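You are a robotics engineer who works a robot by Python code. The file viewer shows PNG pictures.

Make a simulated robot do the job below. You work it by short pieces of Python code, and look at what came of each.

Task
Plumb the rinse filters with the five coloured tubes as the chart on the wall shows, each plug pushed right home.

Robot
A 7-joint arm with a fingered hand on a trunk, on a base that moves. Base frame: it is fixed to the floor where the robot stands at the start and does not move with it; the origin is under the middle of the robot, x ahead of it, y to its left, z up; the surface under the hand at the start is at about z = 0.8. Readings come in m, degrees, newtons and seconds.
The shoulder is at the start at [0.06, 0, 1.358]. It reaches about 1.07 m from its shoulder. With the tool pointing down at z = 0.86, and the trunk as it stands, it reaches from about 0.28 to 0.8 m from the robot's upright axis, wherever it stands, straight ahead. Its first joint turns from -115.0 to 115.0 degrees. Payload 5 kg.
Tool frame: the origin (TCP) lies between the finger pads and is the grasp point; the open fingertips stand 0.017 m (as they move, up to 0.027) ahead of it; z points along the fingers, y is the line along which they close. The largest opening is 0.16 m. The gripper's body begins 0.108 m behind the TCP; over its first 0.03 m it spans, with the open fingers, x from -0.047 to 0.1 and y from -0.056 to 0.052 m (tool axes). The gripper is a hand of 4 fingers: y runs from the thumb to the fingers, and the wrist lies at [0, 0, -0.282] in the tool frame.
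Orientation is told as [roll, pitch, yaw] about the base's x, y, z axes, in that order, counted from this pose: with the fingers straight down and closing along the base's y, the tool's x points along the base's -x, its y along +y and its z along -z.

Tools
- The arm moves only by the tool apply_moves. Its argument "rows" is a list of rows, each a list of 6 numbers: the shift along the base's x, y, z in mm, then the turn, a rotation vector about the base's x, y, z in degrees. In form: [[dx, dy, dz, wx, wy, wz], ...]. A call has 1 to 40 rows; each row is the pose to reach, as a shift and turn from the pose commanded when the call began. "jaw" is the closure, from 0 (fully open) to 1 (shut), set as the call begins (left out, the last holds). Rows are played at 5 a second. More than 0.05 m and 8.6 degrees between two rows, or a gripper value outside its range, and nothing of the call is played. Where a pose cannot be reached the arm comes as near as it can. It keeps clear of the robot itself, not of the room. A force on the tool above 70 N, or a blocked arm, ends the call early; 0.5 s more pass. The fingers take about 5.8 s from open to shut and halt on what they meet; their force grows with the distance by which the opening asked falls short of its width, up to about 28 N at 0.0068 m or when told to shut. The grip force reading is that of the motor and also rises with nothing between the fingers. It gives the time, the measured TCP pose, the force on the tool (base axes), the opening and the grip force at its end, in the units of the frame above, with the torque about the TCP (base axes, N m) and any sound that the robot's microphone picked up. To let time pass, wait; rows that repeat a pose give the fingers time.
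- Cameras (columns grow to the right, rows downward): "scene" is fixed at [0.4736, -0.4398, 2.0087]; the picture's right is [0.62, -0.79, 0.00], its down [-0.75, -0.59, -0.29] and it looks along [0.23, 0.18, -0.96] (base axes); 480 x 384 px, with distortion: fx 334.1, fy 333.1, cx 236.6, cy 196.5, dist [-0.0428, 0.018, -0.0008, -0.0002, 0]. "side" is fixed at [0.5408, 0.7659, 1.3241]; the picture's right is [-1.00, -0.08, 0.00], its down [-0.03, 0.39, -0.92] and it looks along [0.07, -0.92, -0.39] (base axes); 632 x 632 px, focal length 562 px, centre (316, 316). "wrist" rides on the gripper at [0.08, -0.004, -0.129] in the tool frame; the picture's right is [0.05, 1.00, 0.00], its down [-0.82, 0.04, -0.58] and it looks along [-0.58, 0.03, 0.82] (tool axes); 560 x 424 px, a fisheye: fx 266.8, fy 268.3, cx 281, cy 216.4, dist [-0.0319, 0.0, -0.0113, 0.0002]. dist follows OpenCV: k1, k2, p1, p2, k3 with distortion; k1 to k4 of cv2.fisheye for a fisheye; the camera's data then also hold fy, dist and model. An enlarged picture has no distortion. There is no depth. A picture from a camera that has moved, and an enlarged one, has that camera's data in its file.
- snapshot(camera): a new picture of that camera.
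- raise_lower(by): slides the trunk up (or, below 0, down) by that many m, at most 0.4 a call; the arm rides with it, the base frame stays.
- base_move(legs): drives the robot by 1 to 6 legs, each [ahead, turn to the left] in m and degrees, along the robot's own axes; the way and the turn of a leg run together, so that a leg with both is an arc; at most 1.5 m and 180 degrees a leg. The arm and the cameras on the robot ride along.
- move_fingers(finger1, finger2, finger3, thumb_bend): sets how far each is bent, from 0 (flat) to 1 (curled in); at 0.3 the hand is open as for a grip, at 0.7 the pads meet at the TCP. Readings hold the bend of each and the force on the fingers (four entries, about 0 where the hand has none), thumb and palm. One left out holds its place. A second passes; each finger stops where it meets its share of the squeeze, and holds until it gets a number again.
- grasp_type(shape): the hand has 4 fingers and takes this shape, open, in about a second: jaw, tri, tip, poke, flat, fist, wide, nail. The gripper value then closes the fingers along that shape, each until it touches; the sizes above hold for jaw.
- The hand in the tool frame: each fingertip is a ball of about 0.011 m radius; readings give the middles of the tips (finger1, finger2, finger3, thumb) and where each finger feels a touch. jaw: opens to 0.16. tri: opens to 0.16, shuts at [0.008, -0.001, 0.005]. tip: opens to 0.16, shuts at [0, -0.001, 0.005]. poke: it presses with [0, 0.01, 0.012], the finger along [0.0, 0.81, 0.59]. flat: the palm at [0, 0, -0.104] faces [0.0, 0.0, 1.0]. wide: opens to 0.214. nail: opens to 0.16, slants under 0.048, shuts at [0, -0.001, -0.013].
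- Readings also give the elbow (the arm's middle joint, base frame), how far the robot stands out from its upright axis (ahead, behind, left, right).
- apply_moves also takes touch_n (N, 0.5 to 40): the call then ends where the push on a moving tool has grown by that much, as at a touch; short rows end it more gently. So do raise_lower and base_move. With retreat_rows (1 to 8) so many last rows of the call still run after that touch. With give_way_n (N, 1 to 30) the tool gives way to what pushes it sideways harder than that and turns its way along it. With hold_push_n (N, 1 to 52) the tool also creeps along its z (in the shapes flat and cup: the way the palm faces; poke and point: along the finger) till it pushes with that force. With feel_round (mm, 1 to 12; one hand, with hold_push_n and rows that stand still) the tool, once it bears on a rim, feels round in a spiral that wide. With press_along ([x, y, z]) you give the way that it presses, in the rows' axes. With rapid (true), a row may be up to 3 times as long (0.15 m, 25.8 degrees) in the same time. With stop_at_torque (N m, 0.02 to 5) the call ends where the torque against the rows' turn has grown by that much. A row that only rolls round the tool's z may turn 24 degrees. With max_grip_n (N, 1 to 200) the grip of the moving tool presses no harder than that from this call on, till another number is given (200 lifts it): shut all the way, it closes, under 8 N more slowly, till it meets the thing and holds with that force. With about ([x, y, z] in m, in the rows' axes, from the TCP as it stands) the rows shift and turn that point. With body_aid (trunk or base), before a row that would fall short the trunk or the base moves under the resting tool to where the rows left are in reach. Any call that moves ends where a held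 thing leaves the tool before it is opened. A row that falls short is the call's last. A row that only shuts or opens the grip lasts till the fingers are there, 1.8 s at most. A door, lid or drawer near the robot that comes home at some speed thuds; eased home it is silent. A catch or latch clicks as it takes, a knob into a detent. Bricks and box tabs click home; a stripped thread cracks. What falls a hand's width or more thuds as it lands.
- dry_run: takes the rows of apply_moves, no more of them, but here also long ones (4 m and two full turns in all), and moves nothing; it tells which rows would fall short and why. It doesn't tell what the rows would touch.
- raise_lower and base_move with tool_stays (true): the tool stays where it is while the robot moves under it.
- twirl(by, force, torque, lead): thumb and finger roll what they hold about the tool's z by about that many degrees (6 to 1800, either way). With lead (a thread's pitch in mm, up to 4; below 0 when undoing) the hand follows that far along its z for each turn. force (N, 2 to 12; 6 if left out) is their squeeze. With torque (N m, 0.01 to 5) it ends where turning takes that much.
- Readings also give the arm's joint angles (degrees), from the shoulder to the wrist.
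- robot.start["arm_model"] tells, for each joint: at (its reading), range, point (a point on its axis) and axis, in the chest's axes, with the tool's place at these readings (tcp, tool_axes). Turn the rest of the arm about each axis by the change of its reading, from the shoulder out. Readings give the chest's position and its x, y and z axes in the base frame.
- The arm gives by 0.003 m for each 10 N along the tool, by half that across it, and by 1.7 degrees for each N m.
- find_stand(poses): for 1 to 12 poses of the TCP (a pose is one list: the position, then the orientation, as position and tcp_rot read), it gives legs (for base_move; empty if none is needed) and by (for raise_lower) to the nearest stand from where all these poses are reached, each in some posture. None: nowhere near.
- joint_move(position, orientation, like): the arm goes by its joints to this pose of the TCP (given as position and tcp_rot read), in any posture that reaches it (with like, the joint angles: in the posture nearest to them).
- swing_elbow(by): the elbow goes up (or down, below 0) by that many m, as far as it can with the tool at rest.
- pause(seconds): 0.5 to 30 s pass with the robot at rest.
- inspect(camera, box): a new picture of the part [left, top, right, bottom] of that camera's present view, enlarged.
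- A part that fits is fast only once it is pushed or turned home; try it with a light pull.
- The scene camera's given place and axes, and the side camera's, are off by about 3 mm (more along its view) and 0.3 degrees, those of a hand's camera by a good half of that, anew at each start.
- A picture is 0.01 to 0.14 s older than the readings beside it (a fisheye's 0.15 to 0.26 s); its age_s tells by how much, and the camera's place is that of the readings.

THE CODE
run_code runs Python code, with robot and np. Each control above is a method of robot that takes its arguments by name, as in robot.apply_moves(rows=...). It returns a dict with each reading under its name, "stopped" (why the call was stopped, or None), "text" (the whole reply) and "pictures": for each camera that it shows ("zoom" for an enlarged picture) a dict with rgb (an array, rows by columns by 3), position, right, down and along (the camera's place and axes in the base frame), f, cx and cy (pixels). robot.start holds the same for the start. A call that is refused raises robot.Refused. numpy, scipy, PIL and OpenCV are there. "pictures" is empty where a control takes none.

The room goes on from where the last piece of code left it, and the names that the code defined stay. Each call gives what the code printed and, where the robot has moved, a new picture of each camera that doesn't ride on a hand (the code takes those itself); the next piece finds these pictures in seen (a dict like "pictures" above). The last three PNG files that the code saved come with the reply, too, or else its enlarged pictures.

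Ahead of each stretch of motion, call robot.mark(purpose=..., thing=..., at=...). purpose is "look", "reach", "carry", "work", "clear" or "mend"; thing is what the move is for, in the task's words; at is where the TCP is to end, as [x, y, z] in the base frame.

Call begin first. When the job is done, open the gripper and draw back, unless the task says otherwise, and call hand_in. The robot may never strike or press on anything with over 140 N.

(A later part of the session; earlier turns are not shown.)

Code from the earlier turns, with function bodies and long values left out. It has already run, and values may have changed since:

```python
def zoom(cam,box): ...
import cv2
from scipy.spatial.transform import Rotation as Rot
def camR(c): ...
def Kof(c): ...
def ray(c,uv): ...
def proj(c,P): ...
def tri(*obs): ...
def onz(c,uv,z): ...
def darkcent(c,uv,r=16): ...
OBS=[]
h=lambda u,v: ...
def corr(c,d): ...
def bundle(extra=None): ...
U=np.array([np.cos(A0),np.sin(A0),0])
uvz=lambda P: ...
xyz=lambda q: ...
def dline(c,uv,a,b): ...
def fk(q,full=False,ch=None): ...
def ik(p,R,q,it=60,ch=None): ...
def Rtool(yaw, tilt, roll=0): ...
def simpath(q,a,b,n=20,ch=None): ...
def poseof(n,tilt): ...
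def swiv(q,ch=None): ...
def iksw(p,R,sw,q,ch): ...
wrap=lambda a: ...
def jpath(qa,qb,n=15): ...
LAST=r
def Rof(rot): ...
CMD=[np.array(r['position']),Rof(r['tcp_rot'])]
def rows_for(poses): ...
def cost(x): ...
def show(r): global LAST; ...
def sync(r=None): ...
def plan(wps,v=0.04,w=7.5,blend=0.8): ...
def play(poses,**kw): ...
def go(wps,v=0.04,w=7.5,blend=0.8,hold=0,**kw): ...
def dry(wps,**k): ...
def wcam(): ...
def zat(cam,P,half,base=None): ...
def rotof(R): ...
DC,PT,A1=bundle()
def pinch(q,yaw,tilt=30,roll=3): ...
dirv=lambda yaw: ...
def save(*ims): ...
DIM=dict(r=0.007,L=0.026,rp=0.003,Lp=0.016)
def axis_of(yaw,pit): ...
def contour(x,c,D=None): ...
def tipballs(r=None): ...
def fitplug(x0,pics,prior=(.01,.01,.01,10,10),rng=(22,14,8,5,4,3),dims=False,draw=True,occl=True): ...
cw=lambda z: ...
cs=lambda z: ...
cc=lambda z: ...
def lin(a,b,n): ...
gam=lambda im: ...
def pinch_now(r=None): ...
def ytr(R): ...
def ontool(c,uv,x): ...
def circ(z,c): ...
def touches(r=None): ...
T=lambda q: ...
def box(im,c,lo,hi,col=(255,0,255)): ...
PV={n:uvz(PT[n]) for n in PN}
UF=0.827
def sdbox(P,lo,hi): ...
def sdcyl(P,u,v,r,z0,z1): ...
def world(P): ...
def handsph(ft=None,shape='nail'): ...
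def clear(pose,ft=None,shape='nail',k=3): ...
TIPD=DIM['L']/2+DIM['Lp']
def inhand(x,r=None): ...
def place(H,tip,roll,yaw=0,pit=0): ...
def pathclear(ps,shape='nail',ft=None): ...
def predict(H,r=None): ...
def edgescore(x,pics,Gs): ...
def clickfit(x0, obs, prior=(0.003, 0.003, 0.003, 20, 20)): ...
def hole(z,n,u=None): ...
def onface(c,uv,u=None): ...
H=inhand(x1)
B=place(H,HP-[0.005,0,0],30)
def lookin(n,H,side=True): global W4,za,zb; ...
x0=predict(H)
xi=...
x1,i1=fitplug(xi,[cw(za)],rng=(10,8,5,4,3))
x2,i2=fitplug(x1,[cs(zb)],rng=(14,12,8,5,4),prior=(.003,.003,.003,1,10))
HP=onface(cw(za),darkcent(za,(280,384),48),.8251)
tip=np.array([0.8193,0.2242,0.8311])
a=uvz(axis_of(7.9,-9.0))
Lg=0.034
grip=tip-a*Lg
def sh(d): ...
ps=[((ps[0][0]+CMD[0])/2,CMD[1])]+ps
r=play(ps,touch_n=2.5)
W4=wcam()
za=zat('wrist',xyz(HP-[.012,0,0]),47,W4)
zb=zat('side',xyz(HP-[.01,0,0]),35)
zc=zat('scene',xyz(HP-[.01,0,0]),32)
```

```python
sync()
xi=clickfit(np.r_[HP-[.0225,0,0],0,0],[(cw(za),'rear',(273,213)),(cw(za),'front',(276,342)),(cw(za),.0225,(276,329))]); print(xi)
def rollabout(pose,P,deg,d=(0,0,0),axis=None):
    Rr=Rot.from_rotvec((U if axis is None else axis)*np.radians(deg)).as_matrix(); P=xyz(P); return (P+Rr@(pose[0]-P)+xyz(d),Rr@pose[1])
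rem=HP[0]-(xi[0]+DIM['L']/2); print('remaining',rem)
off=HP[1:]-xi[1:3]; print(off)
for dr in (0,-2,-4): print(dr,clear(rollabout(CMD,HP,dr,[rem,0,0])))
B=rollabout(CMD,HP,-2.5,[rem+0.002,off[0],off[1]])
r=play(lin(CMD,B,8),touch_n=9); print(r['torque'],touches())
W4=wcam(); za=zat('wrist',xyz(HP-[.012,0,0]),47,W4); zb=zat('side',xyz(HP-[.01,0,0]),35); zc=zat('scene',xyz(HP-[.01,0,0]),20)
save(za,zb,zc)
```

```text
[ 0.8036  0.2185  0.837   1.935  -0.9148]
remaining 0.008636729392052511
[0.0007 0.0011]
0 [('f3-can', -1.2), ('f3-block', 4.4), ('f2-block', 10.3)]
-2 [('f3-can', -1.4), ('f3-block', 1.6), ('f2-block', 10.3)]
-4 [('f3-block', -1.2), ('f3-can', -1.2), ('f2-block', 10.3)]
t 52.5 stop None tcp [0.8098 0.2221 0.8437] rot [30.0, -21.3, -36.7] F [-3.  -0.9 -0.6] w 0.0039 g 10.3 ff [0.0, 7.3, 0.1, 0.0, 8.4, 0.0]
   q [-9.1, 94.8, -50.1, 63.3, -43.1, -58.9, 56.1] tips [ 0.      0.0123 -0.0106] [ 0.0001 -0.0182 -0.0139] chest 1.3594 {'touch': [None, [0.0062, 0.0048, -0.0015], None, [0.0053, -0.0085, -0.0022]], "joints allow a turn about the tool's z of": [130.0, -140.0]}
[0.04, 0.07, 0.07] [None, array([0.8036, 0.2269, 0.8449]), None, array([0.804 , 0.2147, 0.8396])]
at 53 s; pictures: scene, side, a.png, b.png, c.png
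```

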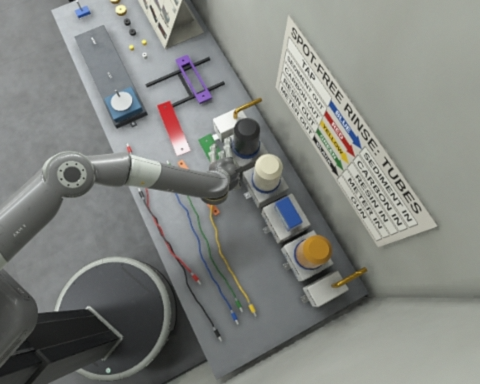

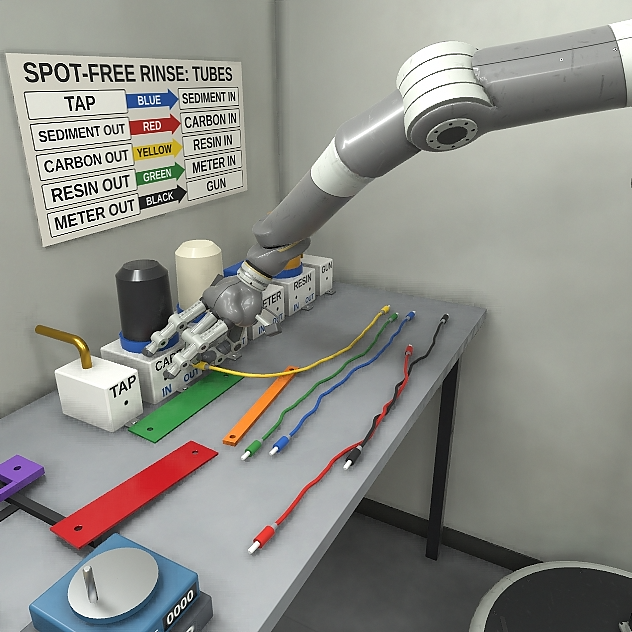

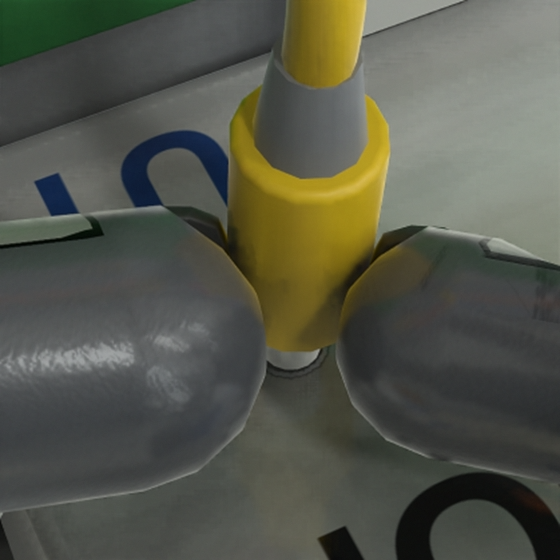

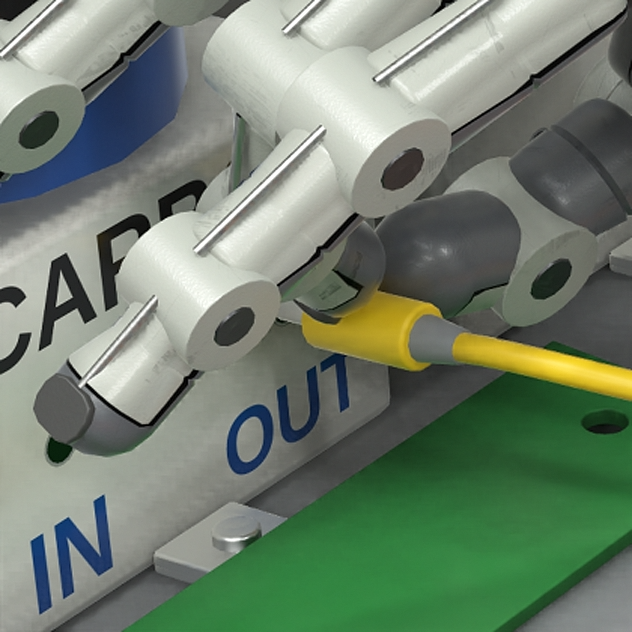

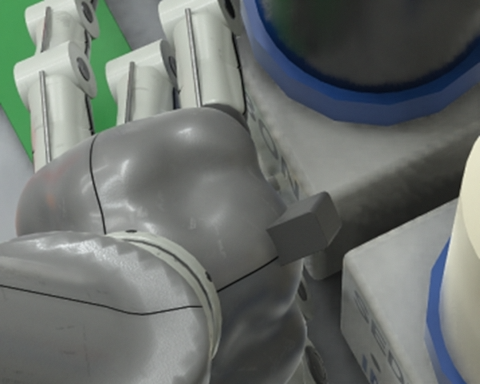

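```python
print(LAST['fingertips'],LAST['bend'],ytr(CMD[1]))
xi=clickfit(np.r_[HP-[.021,0,0],0,0],[(cw(za),'rear',(306,202)),(cw(za),'front',(296,352))]); x1,i1=fitplug(xi,[cw(za)],rng=(8,5,4,3)); save(i1)
FTN=np.array([[0.03,0.1,0.002],[0,0.0165,-0.0112],[-0.03,0.1,0.002],[0,-0.0195,-0.0137]])
for tilt in (25,33,40):
  for roll in (10,20,30,38):
    print(tilt,roll,[(yw,clear(pinch([UF-0.022,0.2185,0.838],yw,tilt,roll),ft=FTN,k=1)[0]) for yw in (0,6,10,14,18)])
```

```text
[[0.0298, 0.0956, 0.0037], [0.0, 0.0123, -0.0106], [-0.0299, 0.0961, 0.0045], [0.0001, -0.0182, -0.0139]] [0.26, 0.74, 0.26, 0.58] [-0.9969 23.7092 27.669 ]
plug [ 0.8036  0.2203  0.8384 -1.13   -2.9594] rms px 0.45 
25 10 [(0, ('f3-block', -18.5)), (6, ('f3-block', -9.4)), (10, ('f3-block', -4.0)), (14, ('th-block', 0.0)), (18, ('th-block', -2.4))]
25 20 [(0, ('f3-block', -15.5)), (6, ('f3-block', -12.5)), (10, ('f3-block', -6.7)), (14, ('th-block', 0.2)), (18, ('th-block', -2.5))]
25 30 [(0, ('f3-block', -6.3)), (6, ('f3-block', -6.3)), (10, ('f3-block', -5.3)), (14, ('f3-block', -0.3)), (18, ('th-block', -3.0))]
25 38 [(0, ('f3-can', -4.4)), (6, ('f3-can', 1.4)), (10, ('th-block', 2.1)), (14, ('th-block', -0.6)), (18, ('th-block', -3.2))]
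33 10 [(0, ('f3-block', -17.4)), (6, ('f3-block', -8.7)), (10, ('f3-block', -4.3)), (14, ('th-block', 0.9)), (18, ('th-block', -1.3))]
33 20 [(0, ('f3-block', -17.2)), (6, ('f3-block', -13.3)), (10, ('f3-block', -6.6)), (14, ('f3-block', 0.3)), (18, ('th-block', -1.5))]
33 30 [(0, ('f3-block', -2.2)), (6, ('f3-block', -2.2)), (10, ('f3-block', -1.6)), (14, ('th-block', 0.9)), (18, ('th-block', -1.9))]
33 38 [(0, ('f3-can', -1.1)), (6, ('th-table', 1.8)), (10, ('th-table', 1.8)), (14, ('th-block', 0.6)), (18, ('th-block', -2.1))]
40 10 [(0, ('f3-block', -15.5)), (6, ('f3-block', -9.5)), (10, ('f3-block', -4.1)), (14, ('th-block', 1.7)), (18, ('th-block', -0.6))]
40 20 [(0, ('f3-block', -13.9)), (6, ('f3-block', -12.6)), (10, ('f3-block', -5.9)), (14, ('f3-block', 0.8)), (18, ('th-block', -0.6))]
40 30 [(0, ('f3-block', 1.3)), (6, ('f3-block', 1.3)), (10, ('f3-block', 1.9)), (14, ('th-block', 1.8)), (18, ('th-block', -1.0))]
40 38 [(0, ('f3-can', 0.9)), (6, ('th-table', 1.4)), (10, ('th-table', 1.4)), (14, ('th-table', 1.4)), (18, ('th-block', -1.1))]
at 53 s; pictures: a.png
```

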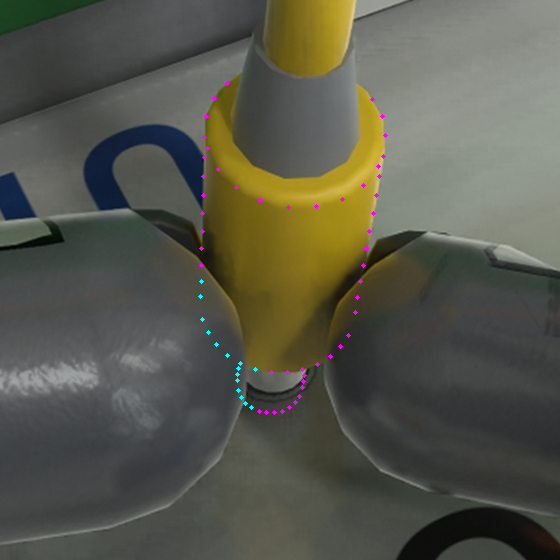

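```python
PCN=np.array([0.0013,-0.0011,-0.0118]); PCT=np.array([0.0013,-0.0011,0.0063])
FTT=np.array([[0.03,0.126,-0.016],[0,0.017,0.006],[-0.03,0.126,-0.016],[0,-0.0195,0.0045]])
PC=PCT
for tilt,roll in[(24,27),(30,25),(30,20),(33,22)]: print(tilt,roll,clear(pinch([UF-0.019,HP[1],HP[2]],0,tilt,roll),ft=FTT,shape='tip'))
robot.mark(purpose='work',thing='yellow tube plug into CARBON OUT',at=(PT['Cout']-0.03*U).tolist())
B=pinch([0.7965,HP[1],HP[2]-0.0008],0,30,23); print(uvz(B[0]-CMD[0]))
r=play([tuple(CMD)]+lin(CMD,B,4),jaw=0.875)
r=show(robot.move_fingers(finger1=0.0,finger2=0.63,finger3=0.0,thumb_bend=0.63)); print(r['fingertips'],r['bend'],touches())
W4=wcam(); za=zat('wrist',xyz(HP-[.022,0,0]),52,W4); zb=zat('side',xyz(HP-[.01,0,0]),35); zc=zat('scene',xyz(HP-[.01,0,0]),20)
save(za,zb,zc)
```

```text
24 27 [('f2-block', 5.9), ('th-block', 6.5), ('f3-can', 13.9)]
30 25 [('f2-block', 6.0), ('th-block', 6.8), ('f2-can', 19.9)]
30 20 [('f2-block', 6.0), ('th-block', 6.8), ('f2-can', 20.5)]
33 22 [('f2-block', 6.1), ('th-block', 6.9), ('f2-can', 21.2)]
[-0.0152 -0.0031 -0.0006]
t 55.2 stop None tcp [0.7957 0.2185 0.843 ] rot [26.0, -27.7, -36.9] F [-0.5  0.1  0.1] w 0.02 g 0.0 ff [0.0, 0.1, 0.0, 0.0, 0.0, 0.1]
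   q [-16.2, 94.0, -50.9, 73.2, -34.5, -53.4, 45.1] tips [-0.0001  0.0206 -0.0125] [-0.0005 -0.0231 -0.0135] chest 1.3594 {"joints allow a turn about the tool's z of": [360.0, -90.0]}
t 56.4 stop None tcp [0.7956 0.2183 0.8431] rot [26.1, -27.7, -36.9] F [-0.4 -1.8 -0.6] w 0.1294 g 0.8 ff [0.0, 0.9, 0.1, 0.0, 1.7, 0.0]
   q [-16.2, 94.0, -50.9, 73.2, -34.5, -53.4, 45.1] tips [ 0.0002  0.0114 -0.0085] [ 0.0003 -0.0156 -0.0071] chest 1.3594 {'mean force': [-0.22, -0.1, 0.07], 'touch': [None, [0.0058, 0.0063, 0.0019], None, [0.0035, -0.0069, 0.0026]]}
[[0.0299, 0.126, -0.0162], [0.0002, 0.0114, -0.0085], [-0.0294, 0.126, -0.0161], [0.0003, -0.0156, -0.0071]] [0.0, 0.73, 0.0, 0.64] [None, array([0.7915, 0.2259, 0.8413]), None, array([0.7939, 0.2135, 0.8367])]
at 56 s; pictures: scene, side, a.png, b.png, c.png
```

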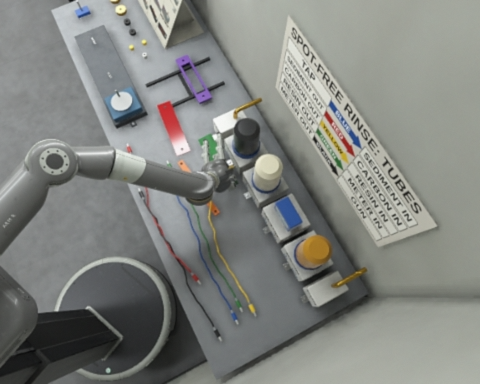

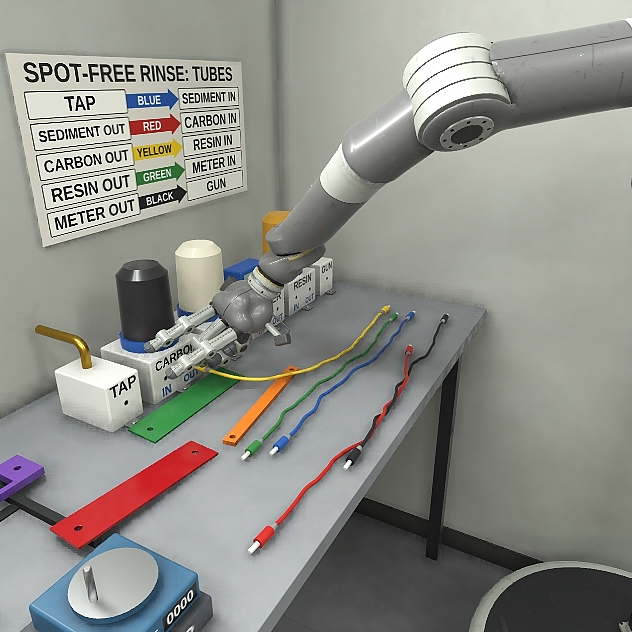

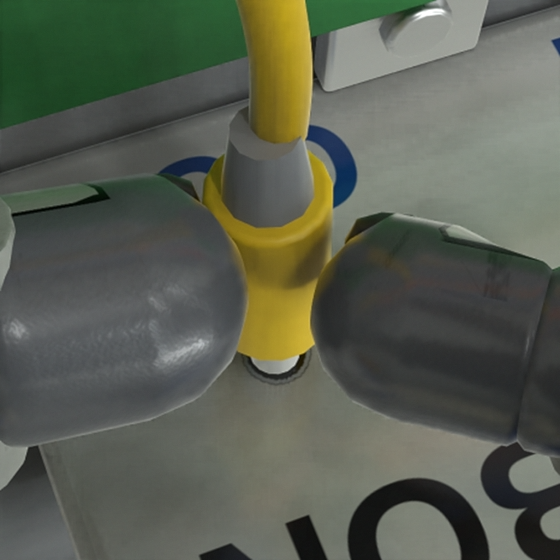

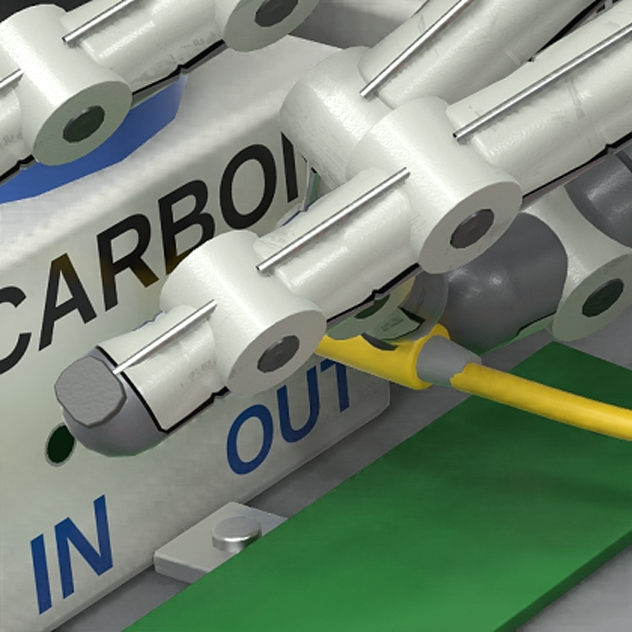

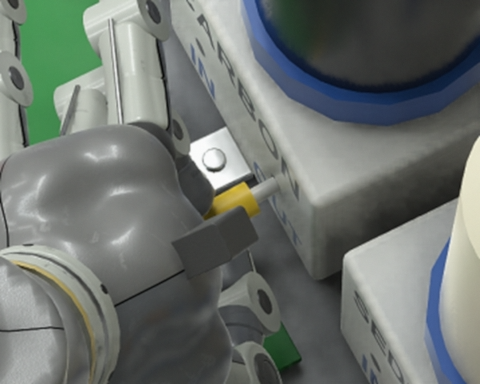

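```python
print(LAST['text'])
d=robot.dry_run(rows=[[0,0,0,0,0,0]]); ft=np.array(d['fingertips at the last pose, as now bent (base frame)']); print((ft-CMD[0])@CMD[1])
za=zat('wrist',xyz(HP-[.022,0,0]),52,W4); W4=wcam(); save(za,cv2.resize(W4['rgb'],None,fx=2,fy=2))
```

```text
clock: 56.4
position: [0.815, -0.1279, 0.8431]
tcp_rot: [26.1, -27.7, -36.9]
wrist_force: [-1.1, -1.5, -0.6]
mean force: [-0.22, -0.1, 0.07]
torque: [-0.04, 0.01, -0.02]
width: 0.1294
gripper_force: 0.8
shape: fingers
bend: [0.0, 0.73, 0.0, 0.64]
finger forces: [0.0, 0.9, 0.1, 0.0, 1.7, 0.0]
fingertips: [[0.0299, 0.126, -0.0162], [0.0002, 0.0114, -0.0085], [-0.0294, 0.126, -0.0161], [0.0003, -0.0156, -0.0071]]
touch: [-, [0.0058, 0.0063, 0.0019], -, [0.0035, -0.0069, 0.0026]]
joint angles: [-16.2, 94.0, -50.9, 73.2, -34.5, -53.4, 45.1]
elbow: [0.4371, 0.0787, 1.3052]
trunk travel left (down, up): [-0.968, 0.022]
robot x, y, heading: [-0.0007, 0.0017, -0.1]
stands out: [0.89, 0.302, 0.345, 0.345]
chest position: [0.001, 0.0003, 1.3594]
chest axes: [[1.0, -0.0001, 0.0], [0.0001, 1.0, 0.0], [0.0, 0.0, 1.0]]
[[ 0.0297  0.1269 -0.0147]
 [-0.0004  0.0129 -0.0067]
 [-0.0307  0.1273 -0.0147]
 [-0.0007 -0.0133 -0.0056]]
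at 56 s; pictures: scene, side, a.png, b.png
```

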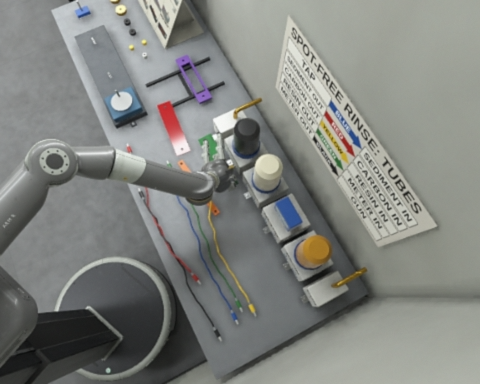

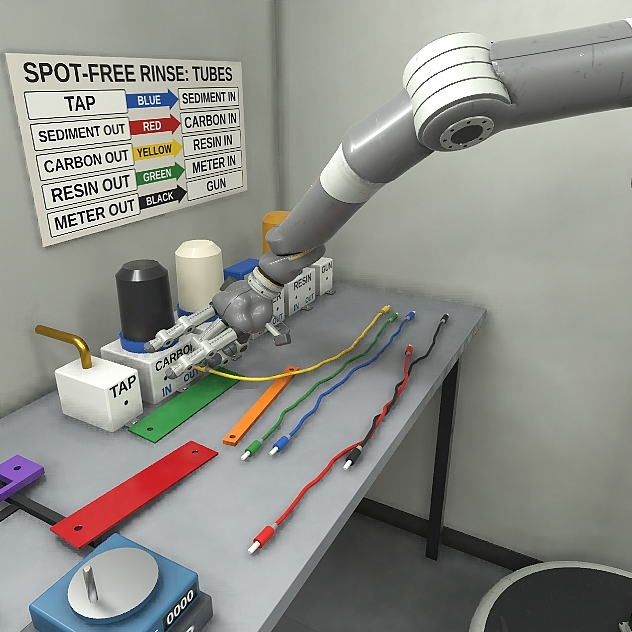

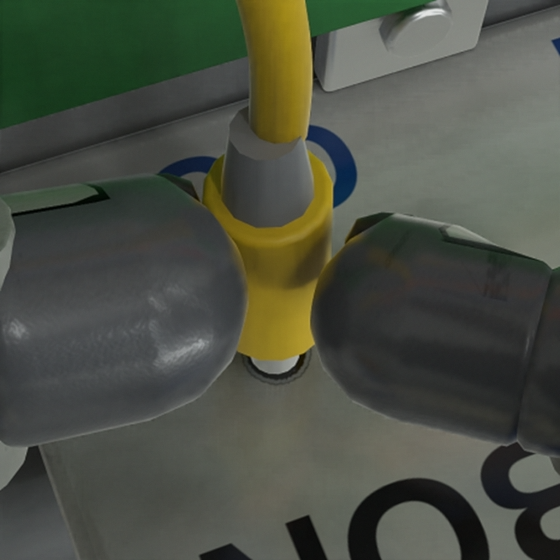

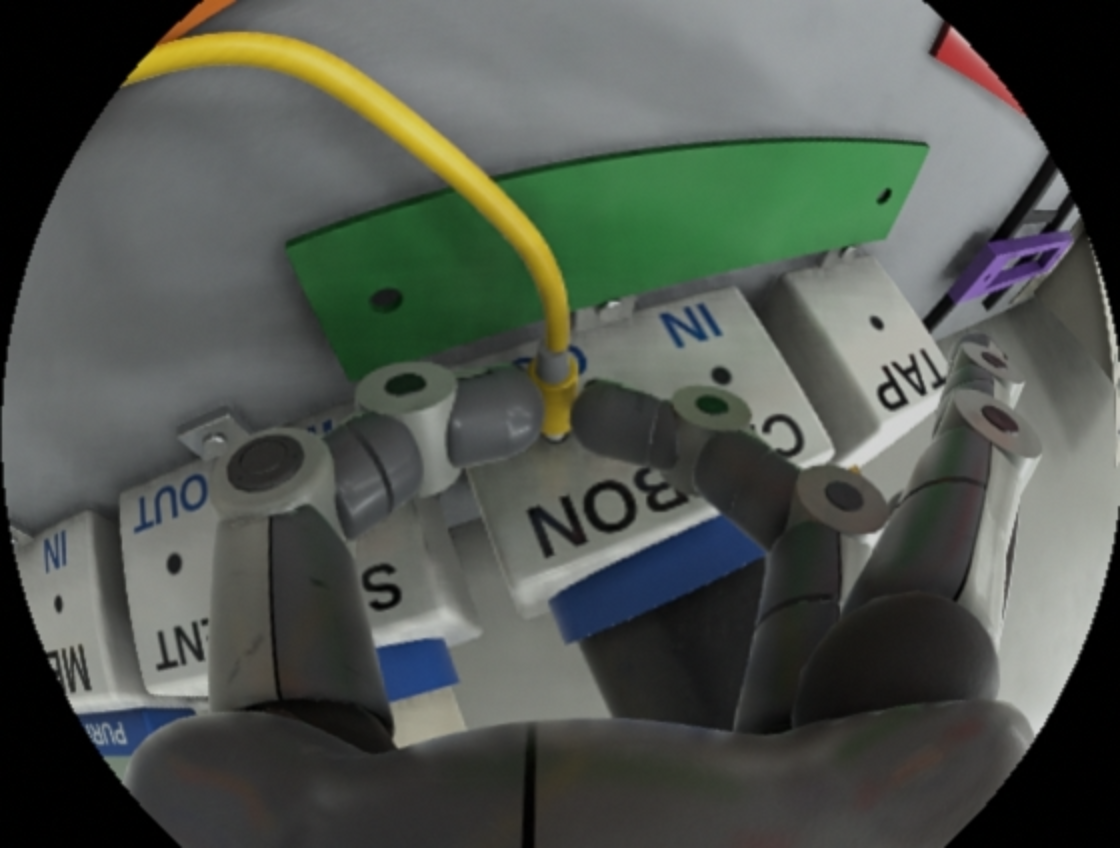

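```python
r=show(robot.move_fingers(finger2=0.56,thumb_bend=0.58)); print(r['fingertips'],r['bend'],touches())
W4=wcam(); za=zat('wrist',xyz(HP-[.022,0,0]),70,W4); zb=zat('side',xyz(HP-[.01,0,0]),35); zc=zat('scene',xyz(HP-[.01,0,0]),20)
save(za,zb,zc)
```

```text
t 57.7 stop None tcp [0.7957 0.2188 0.843 ] rot [26.1, -27.8, -37.0] F [ 0.8  0.1 -0.9] w 0.1416 g 0.1 ff [0.0, 0.0, 0.0, 0.0, 0.0, 0.0]
   q [-16.2, 94.0, -50.9, 73.1, -34.5, -53.4, 45.1] tips [ 0.0003  0.0275 -0.0007] [-0.0004 -0.028  -0.0045] chest 1.3594 {'mean force': [-0.39, -0.12, 0.17]}
[[0.0305, 0.1268, -0.0177], [0.0003, 0.0275, -0.0007], [-0.0294, 0.126, -0.0161], [-0.0004, -0.028, -0.0045]] [0.0, 0.63, 0.0, 0.57] []
at 58 s; pictures: scene, side, a.png, b.png, c.png
```

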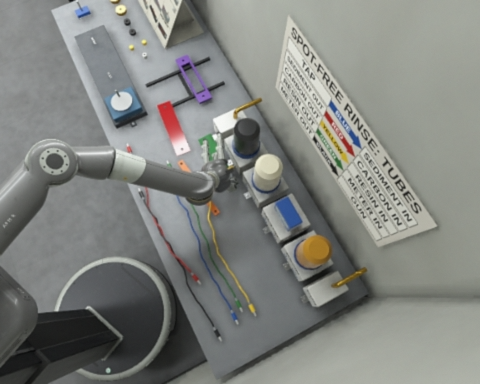

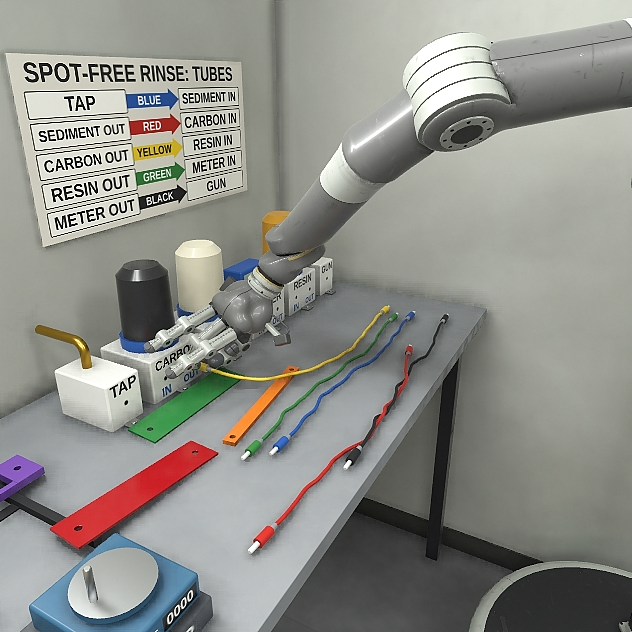

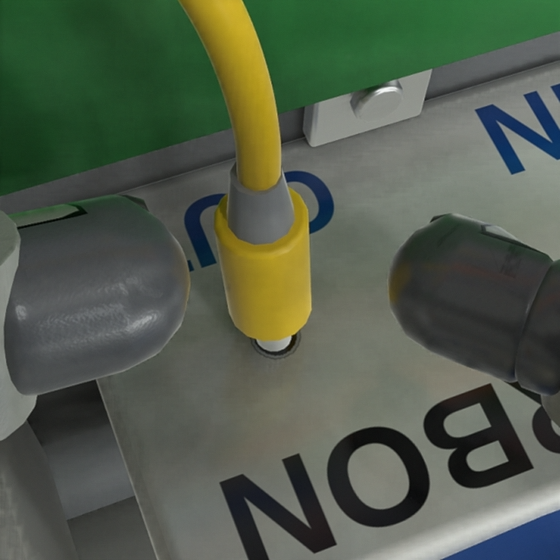

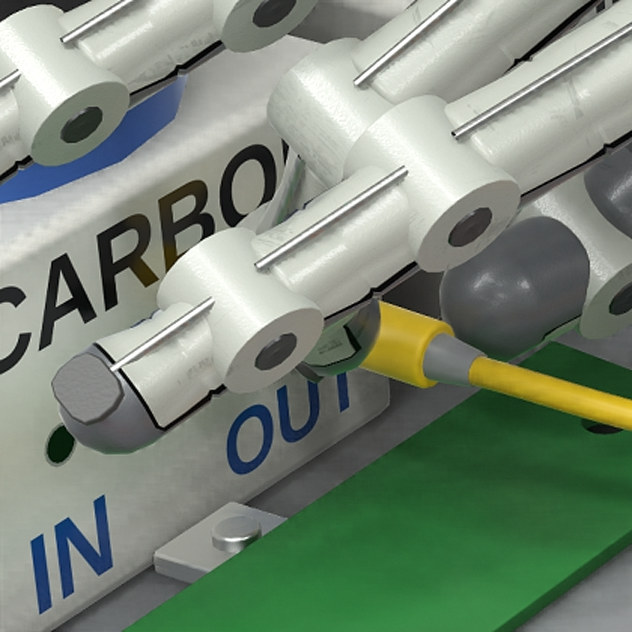

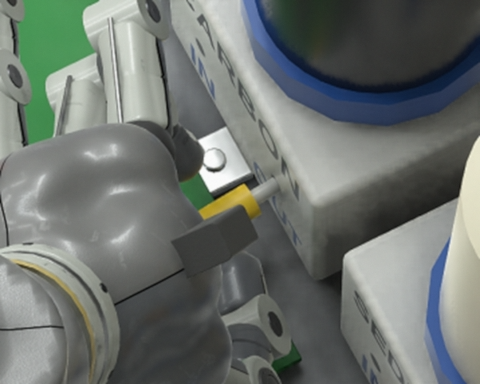

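```python
def contour(x,c,D=None):
    D=D or DIM; C=xyz(x[:3]); a=axis_of(x[3],x[4]); o=np.array(c['position']); w=o-C; wa=w@a; e1=w-wa*a; dist=np.linalg.norm(e1); e1/=dist; e2=np.cross(a,e1)
    r,L,rp,Lp=D['r'],D['L'],D['rp'],D['Lp']; P=[];T=[]
    def line(rr,s0,s1,n):
        th=np.arccos(min(rr/dist,1)); ss=np.linspace(s0,s1,n)
        for sg in(1,-1): P.append(C+np.outer(ss,a)+rr*(np.cos(th)*e1+sg*np.sin(th)*e2)); T.append(np.tile(a,(n,1)))
    def arc(rr,s_,t0,t1,n):
        t=np.radians(np.linspace(t0,t1,n))[:,None]; P.append(C+a*s_+rr*(np.cos(t)*e1+np.sin(t)*e2)); T.append(-np.sin(t)*e1+np.cos(t)*e2)
    line(r,-L/2+.001,L/2-.001,10)
    if c.get('behind',wa<0):
        arc(r,L/2,-70,70,13); arc(r,-L/2,-70,70,9); arc(r,-L/2,95,125,4); arc(r,-L/2,-125,-95,4)
        if not c.get('nopin'):
            hid=min((r-0.0007)*(-wa+L)/dist+.001,Lp-.0015); line(rp,L/2+hid,L/2+Lp-.0012,3); arc(rp,L/2+Lp-.001,-70,70,11)
    else:
        arc(r,-L/2,-70,70,11); arc(r,L/2,95,135,4); arc(r,L/2,-135,-95,4); line(rp,L/2+.001,L/2+Lp-.0015,8); arc(rp-.0009,L/2+Lp,150,210,5)
    return np.vstack(P),np.vstack(T)
nop=lambda c:dict(c,nopin=True)
xi=clickfit(np.r_[HP-[.021,0,0],5,3],[(cw(za),'rear',(262,263)),(cw(za),'front',(271,339)),(cw(za),.021,(275,335))]); x1,i1=fitplug(xi,[nop(cw(za))],rng=(8,5,4,3))
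g=x1[:3]-0.006*uvz(axis_of(x1[3],x1[4])); print('grip',g,Rof(LAST['tcp_rot']).T@(xyz(g)-LAST['position']))
PC=np.array([0.0013,0.0005,0.002])
B=pinch(g,0,30,23); print(uvz(B[0]-CMD[0]))
r=play(lin(CMD,B,2)); print(r['fingertips'],r['bend'],touches())
save(i1)
```

```text
plug [0.802  0.2176 0.8347 3.0658 4.2145] rms px 0.31 
grip [0.796  0.2173 0.8343] [ 0.0035 -0.0048  0.0066]
[ 0.0017 -0.0019 -0.0071]
t 58.6 stop None tcp [0.7961 0.2178 0.8367] rot [26.1, -27.8, -37.0] F [-0.1  0.5  0.9] w 0.1487 g 0.5 ff [0.1, 0.0, 0.0, 0.0, 1.2, 0.0]
   q [-15.8, 94.7, -50.7, 72.0, -34.4, -53.0, 44.9] tips [0.0003 0.0307 0.002 ] [ 0.     -0.0335  0.0013] chest 1.3595 {'touch': [None, None, None, [0.008, -0.0357, 0.0159]], "joints allow a turn about the tool's z of": [360.0, -90.0]}
[[0.0305, 0.1268, -0.0177], [0.0003, 0.0307, 0.002], [-0.0294, 0.126, -0.0161], [0.0, -0.0335, 0.0013]] [0.0, 0.61, 0.0, 0.57] [None, None, None, array([0.7973, 0.1918, 0.8064])]
at 59 s; pictures: scene, side, a.png
```

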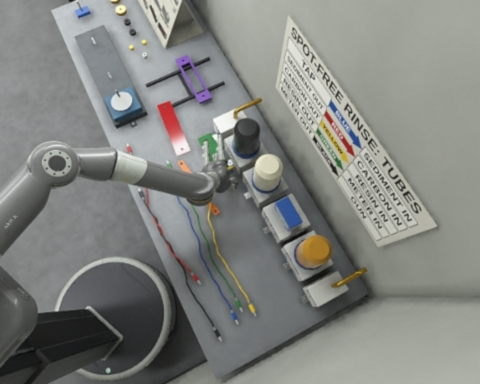

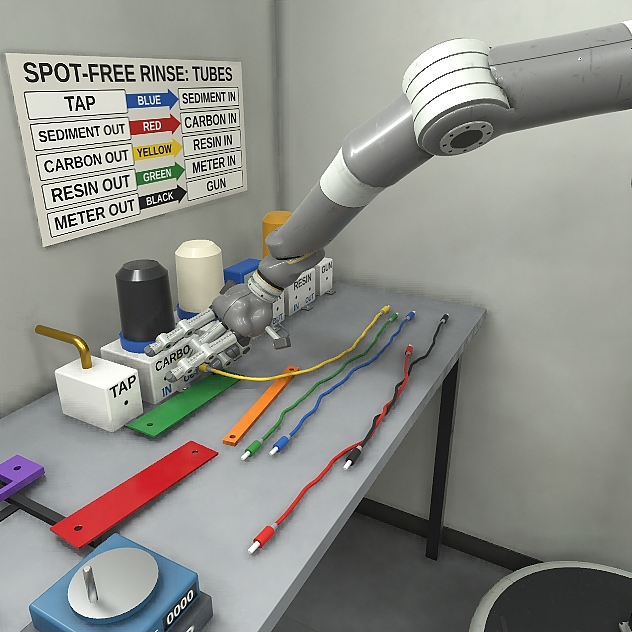

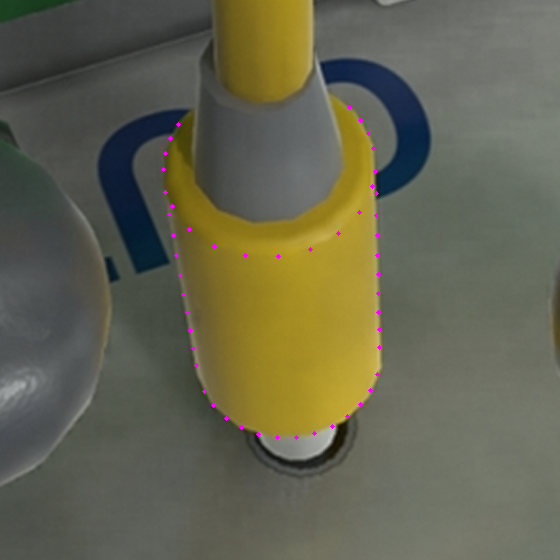

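```python
PC=np.array([0.0013,0.0,0.0045])
B=pinch(g+[0,0,0.0008],0,30,21)
r=play([B]); print(r['fingertips'],r['bend'],touches())
r=show(robot.move_fingers(finger2=0.8,thumb_bend=0.8)); print(r['fingertips'],r['bend'],touches())
W4=wcam(); za=zat('wrist',xyz(HP-[.022,0,0]),50,W4); zb=zat('side',xyz(HP-[.01,0,0]),35); zc=zat('scene',xyz(HP-[.01,0,0]),20)
save(za,zb,zc)
```

```text
t 59.4 stop None tcp [0.7955 0.2177 0.8401] rot [23.8, -28.1, -36.0] F [0.1 1.6 2.6] w 0.1577 g 0.8 ff [0.0, 0.0, 0.0, 0.1, 1.9, 0.0]
   q [-17.0, 94.4, -51.7, 72.6, -36.5, -51.5, 45.9] tips [-0.0006  0.0336  0.0047] [-0.0001 -0.042   0.004 ] chest 1.3594 {'touch': [None, None, None, [0.0075, -0.0466, 0.0183]], "joints allow a turn about the tool's z of": [360.0, -90.0]}
[[0.0305, 0.1268, -0.0177], [-0.0006, 0.0336, 0.0047], [-0.0294, 0.126, -0.0161], [-0.0001, -0.042, 0.004]] [0.0, 0.59, 0.0, 0.55] [None, None, None, array([0.7982, 0.1811, 0.8052])]
t 60.7 stop None tcp [0.7953 0.2172 0.8397] rot [23.8, -28.1, -36.0] F [0.1 0.  0.4] w 0.1506 g 0.5 ff [0.0, 0.2, 0.0, 0.1, 1.1, 0.0]
   q [-17.0, 94.4, -51.7, 72.6, -36.5, -51.4, 45.9] tips [ 0.0002  0.0158 -0.0014] [ 0.     -0.035   0.0054] chest 1.3594 {'mean force': [-0.31, -0.22, 1.47], 'touch': [None, None, None, [0.0084, -0.0393, 0.0216]]}
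[[0.0305, 0.1268, -0.0177], [0.0002, 0.0158, -0.0014], [-0.0294, 0.126, -0.0161], [0.0, -0.035, 0.0054]] [0.0, 0.7, 0.0, 0.61] [None, None, None, array([0.7989, 0.1886, 0.8043])]
at 61 s; pictures: scene, side, a.png, b.png, c.png
```

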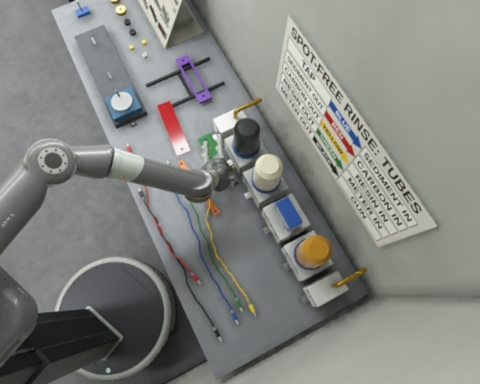

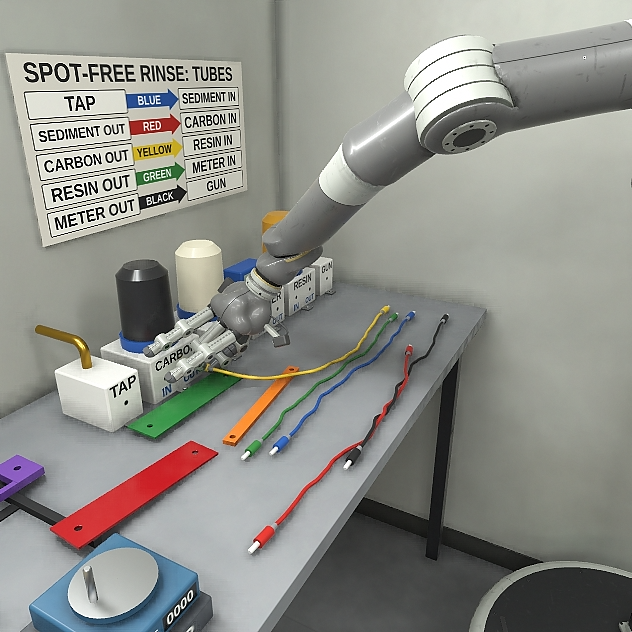

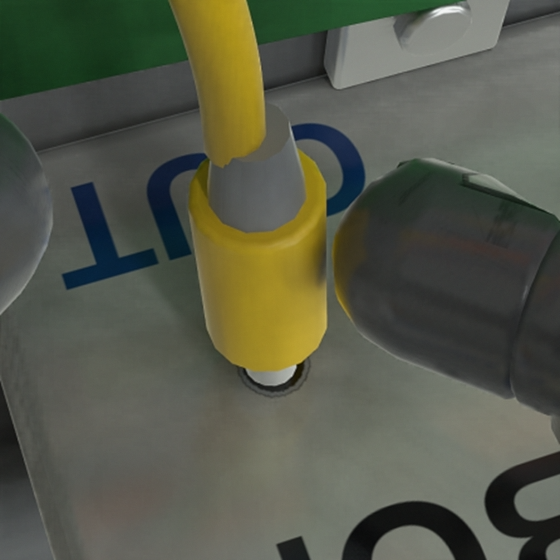

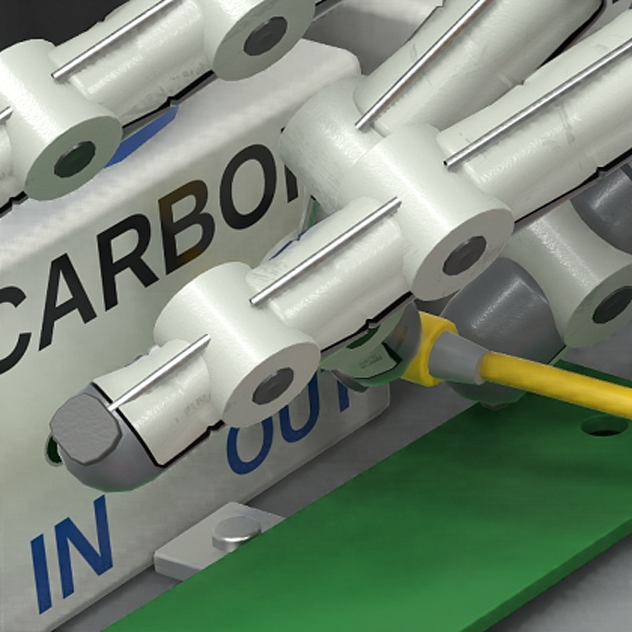

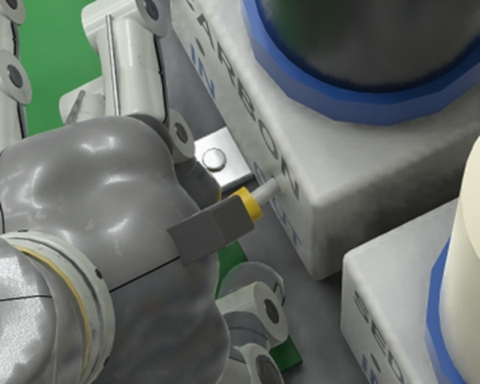

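```python
B=rollabout(CMD,g,-5)
r=play([B]*4); print(r['fingertips'],r['bend'],touches())
W4=wcam(); za=zat('wrist',xyz(HP-[.022,0,0]),50,W4); zb=zat('side',xyz(HP-[.01,0,0]),35); zc=zat('scene',xyz(HP-[.01,0,0]),20)
save(za,zb,zc)
```

```text
t 62.9 stop None tcp [0.796  0.2187 0.8394] rot [18.1, -28.8, -33.2] F [-0.8  1.5  0.5] w 0.1399 g 2.6 ff [0.1, 3.3, 0.0, 0.0, 2.2, 0.0]
   q [-19.5, 95.0, -53.6, 72.4, -41.5, -47.4, 48.5] tips [-0.0003  0.0094 -0.0041] [ 0.     -0.0224  0.0084] chest 1.3594 {'mean force': [-0.33, 0.97, 0.09], 'touch': [None, [-0.0033, 0.0023, 0.0044], None, [0.001, -0.0134, 0.0052]], "joints allow a turn about the tool's z of": [360.0, -80.0]}
[[0.0305, 0.1268, -0.0177], [-0.0003, 0.0094, -0.0041], [-0.0294, 0.126, -0.0161], [0.0, -0.0224, 0.0084]] [0.0, 0.73, 0.0, 0.68] [None, array([0.8011, 0.2215, 0.838 ]), None, array([0.7978, 0.2072, 0.8309])]
at 63 s; pictures: scene, side, a.png, b.png, c.png
```

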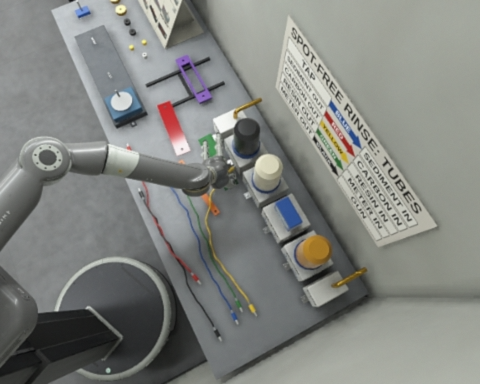

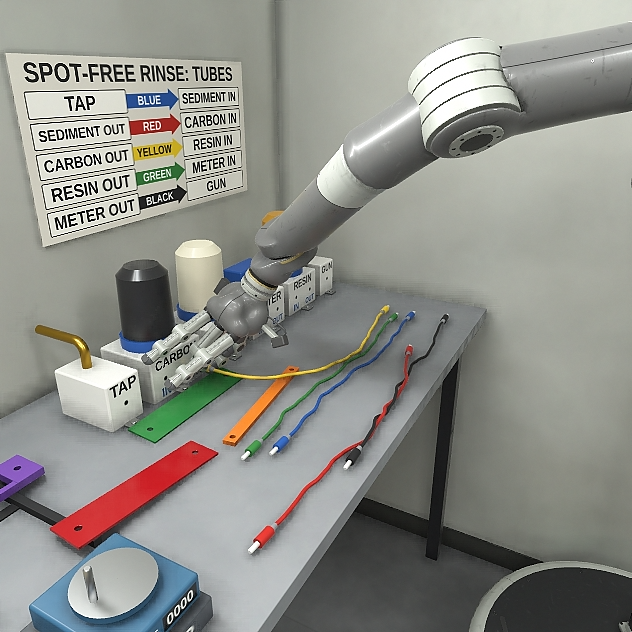

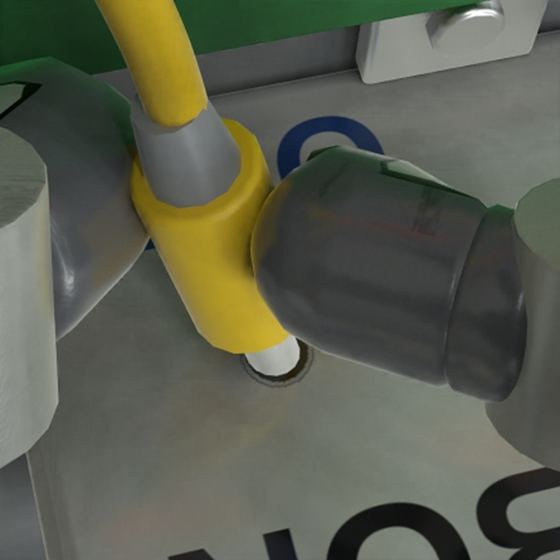

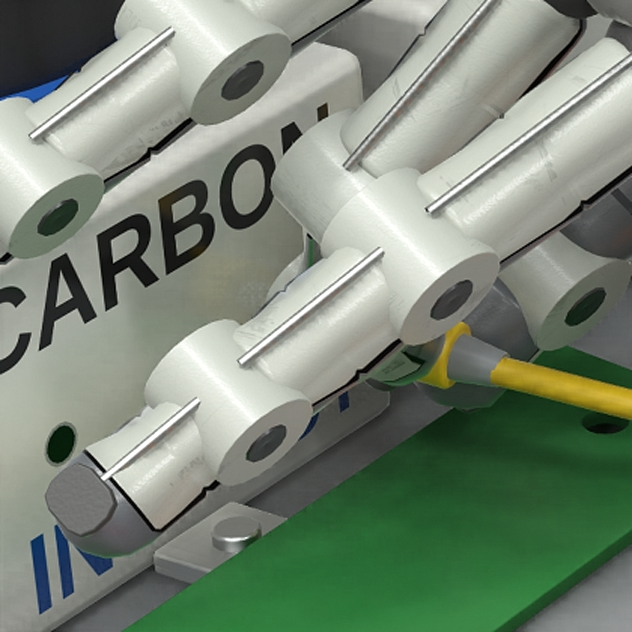

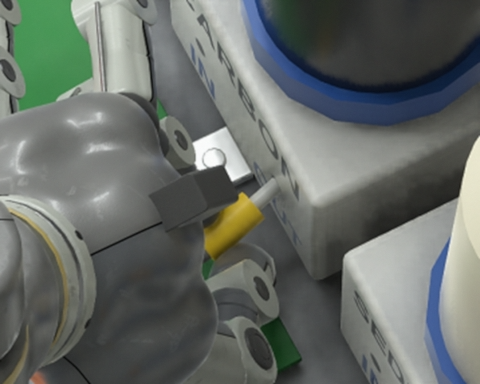

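```python
za=zat('wrist',xyz(HP-[.022,0,0]),50,W4)
xi=clickfit(np.r_[HP-[.023,0.006,0.002],14,5],[(cw(za),'rear',(207,230)),(cw(za),-.0128,(198,170)),(cw(za),'front',(262,351)),(cw(za),.024,(275,353))]); print(xi)
x1,i1=fitplug(xi,[nop(cw(za))],rng=(8,5,4,3))
x2,i2=fitplug(x1,[nop(cw(za)),dict(nop(cc(zc)),behind=True)],rng=(8,5,4,3))
print(onface(cw(za),(276,353),.8251))
save(za,i2)
```

```text
[ 0.8014  0.2135  0.8336 12.1761  9.9412]
plug [ 0.8009  0.2137  0.8334 12.0913  8.7571] rms px 0.35 
plug [ 0.8019  0.2138  0.8329 11.951   9.3039] rms px 0.43 
[0.8251 0.2195 0.8377]
at 63 s; pictures: a.png, b.png
```

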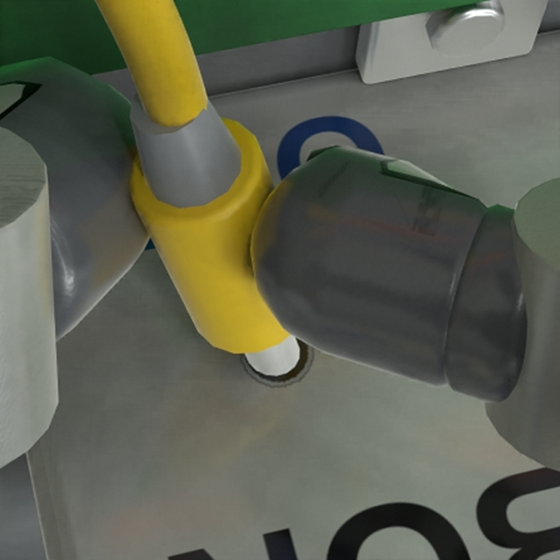

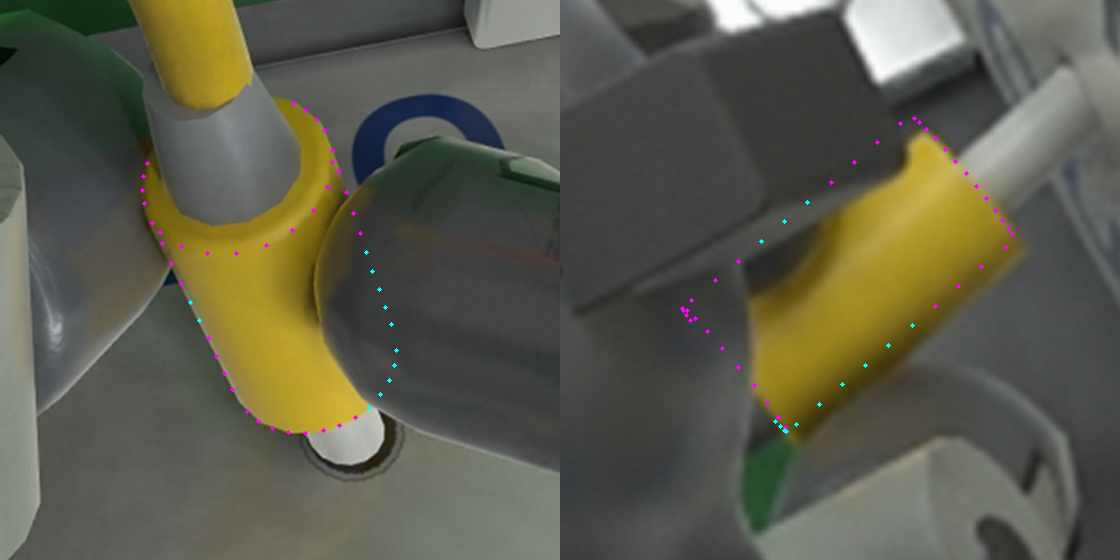

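```python
print(clear(sh([0.013,0.006,0.0048]),shape='tip'))
ps=[sh(d) for d in [(0.0005,0.002,0.0016),(0.001,0.004,0.0032),(0.002,0.006,0.0048),(0.004,0.0062,0.0048),(0.006,0.0062,0.0048),(0.0075,0.0062,0.0048)]]
r=play(ps,touch_n=10); print(r['fingertips'],r['bend'],touches())
W4=wcam(); za=zat('wrist',xyz(HP-[.018,0,0]),50,W4); zb=zat('side',xyz(HP-[.01,0,0]),35); zc=zat('scene',xyz(HP-[.01,0,0]),20)
save(za,zb,zc)
```

```text
[('th-block', 2.9), ('f2-block', 8.9), ('f3-block', 11.9)]
t 64.5 stop None tcp [0.8032 0.223  0.8432] rot [18.2, -28.8, -33.3] F [-1.2 -0.8  0.4] w 0.1399 g 3.0 ff [0.0, 2.7, 0.1, 0.0, 3.3, 0.0]
   q [-19.0, 94.8, -53.8, 70.6, -43.8, -46.7, 50.5] tips [-0.0002  0.007  -0.0048] [ 0.     -0.0224  0.0084] chest 1.3594 {'touch': [None, [0.0012, 0.0003, 0.0023], None, [-0.0005, -0.0133, 0.0061]], "joints allow a turn about the tool's z of": [360.0, -90.0]}
[[0.0305, 0.1268, -0.0177], [-0.0002, 0.007, -0.0048], [-0.0294, 0.126, -0.0161], [0.0, -0.0224, 0.0084]] [0.0, 0.74, 0.0, 0.69] [None, array([0.8033, 0.224 , 0.8408]), None, array([0.8067, 0.2116, 0.8347])]
at 65 s; pictures: scene, side, a.png, b.png, c.png
```

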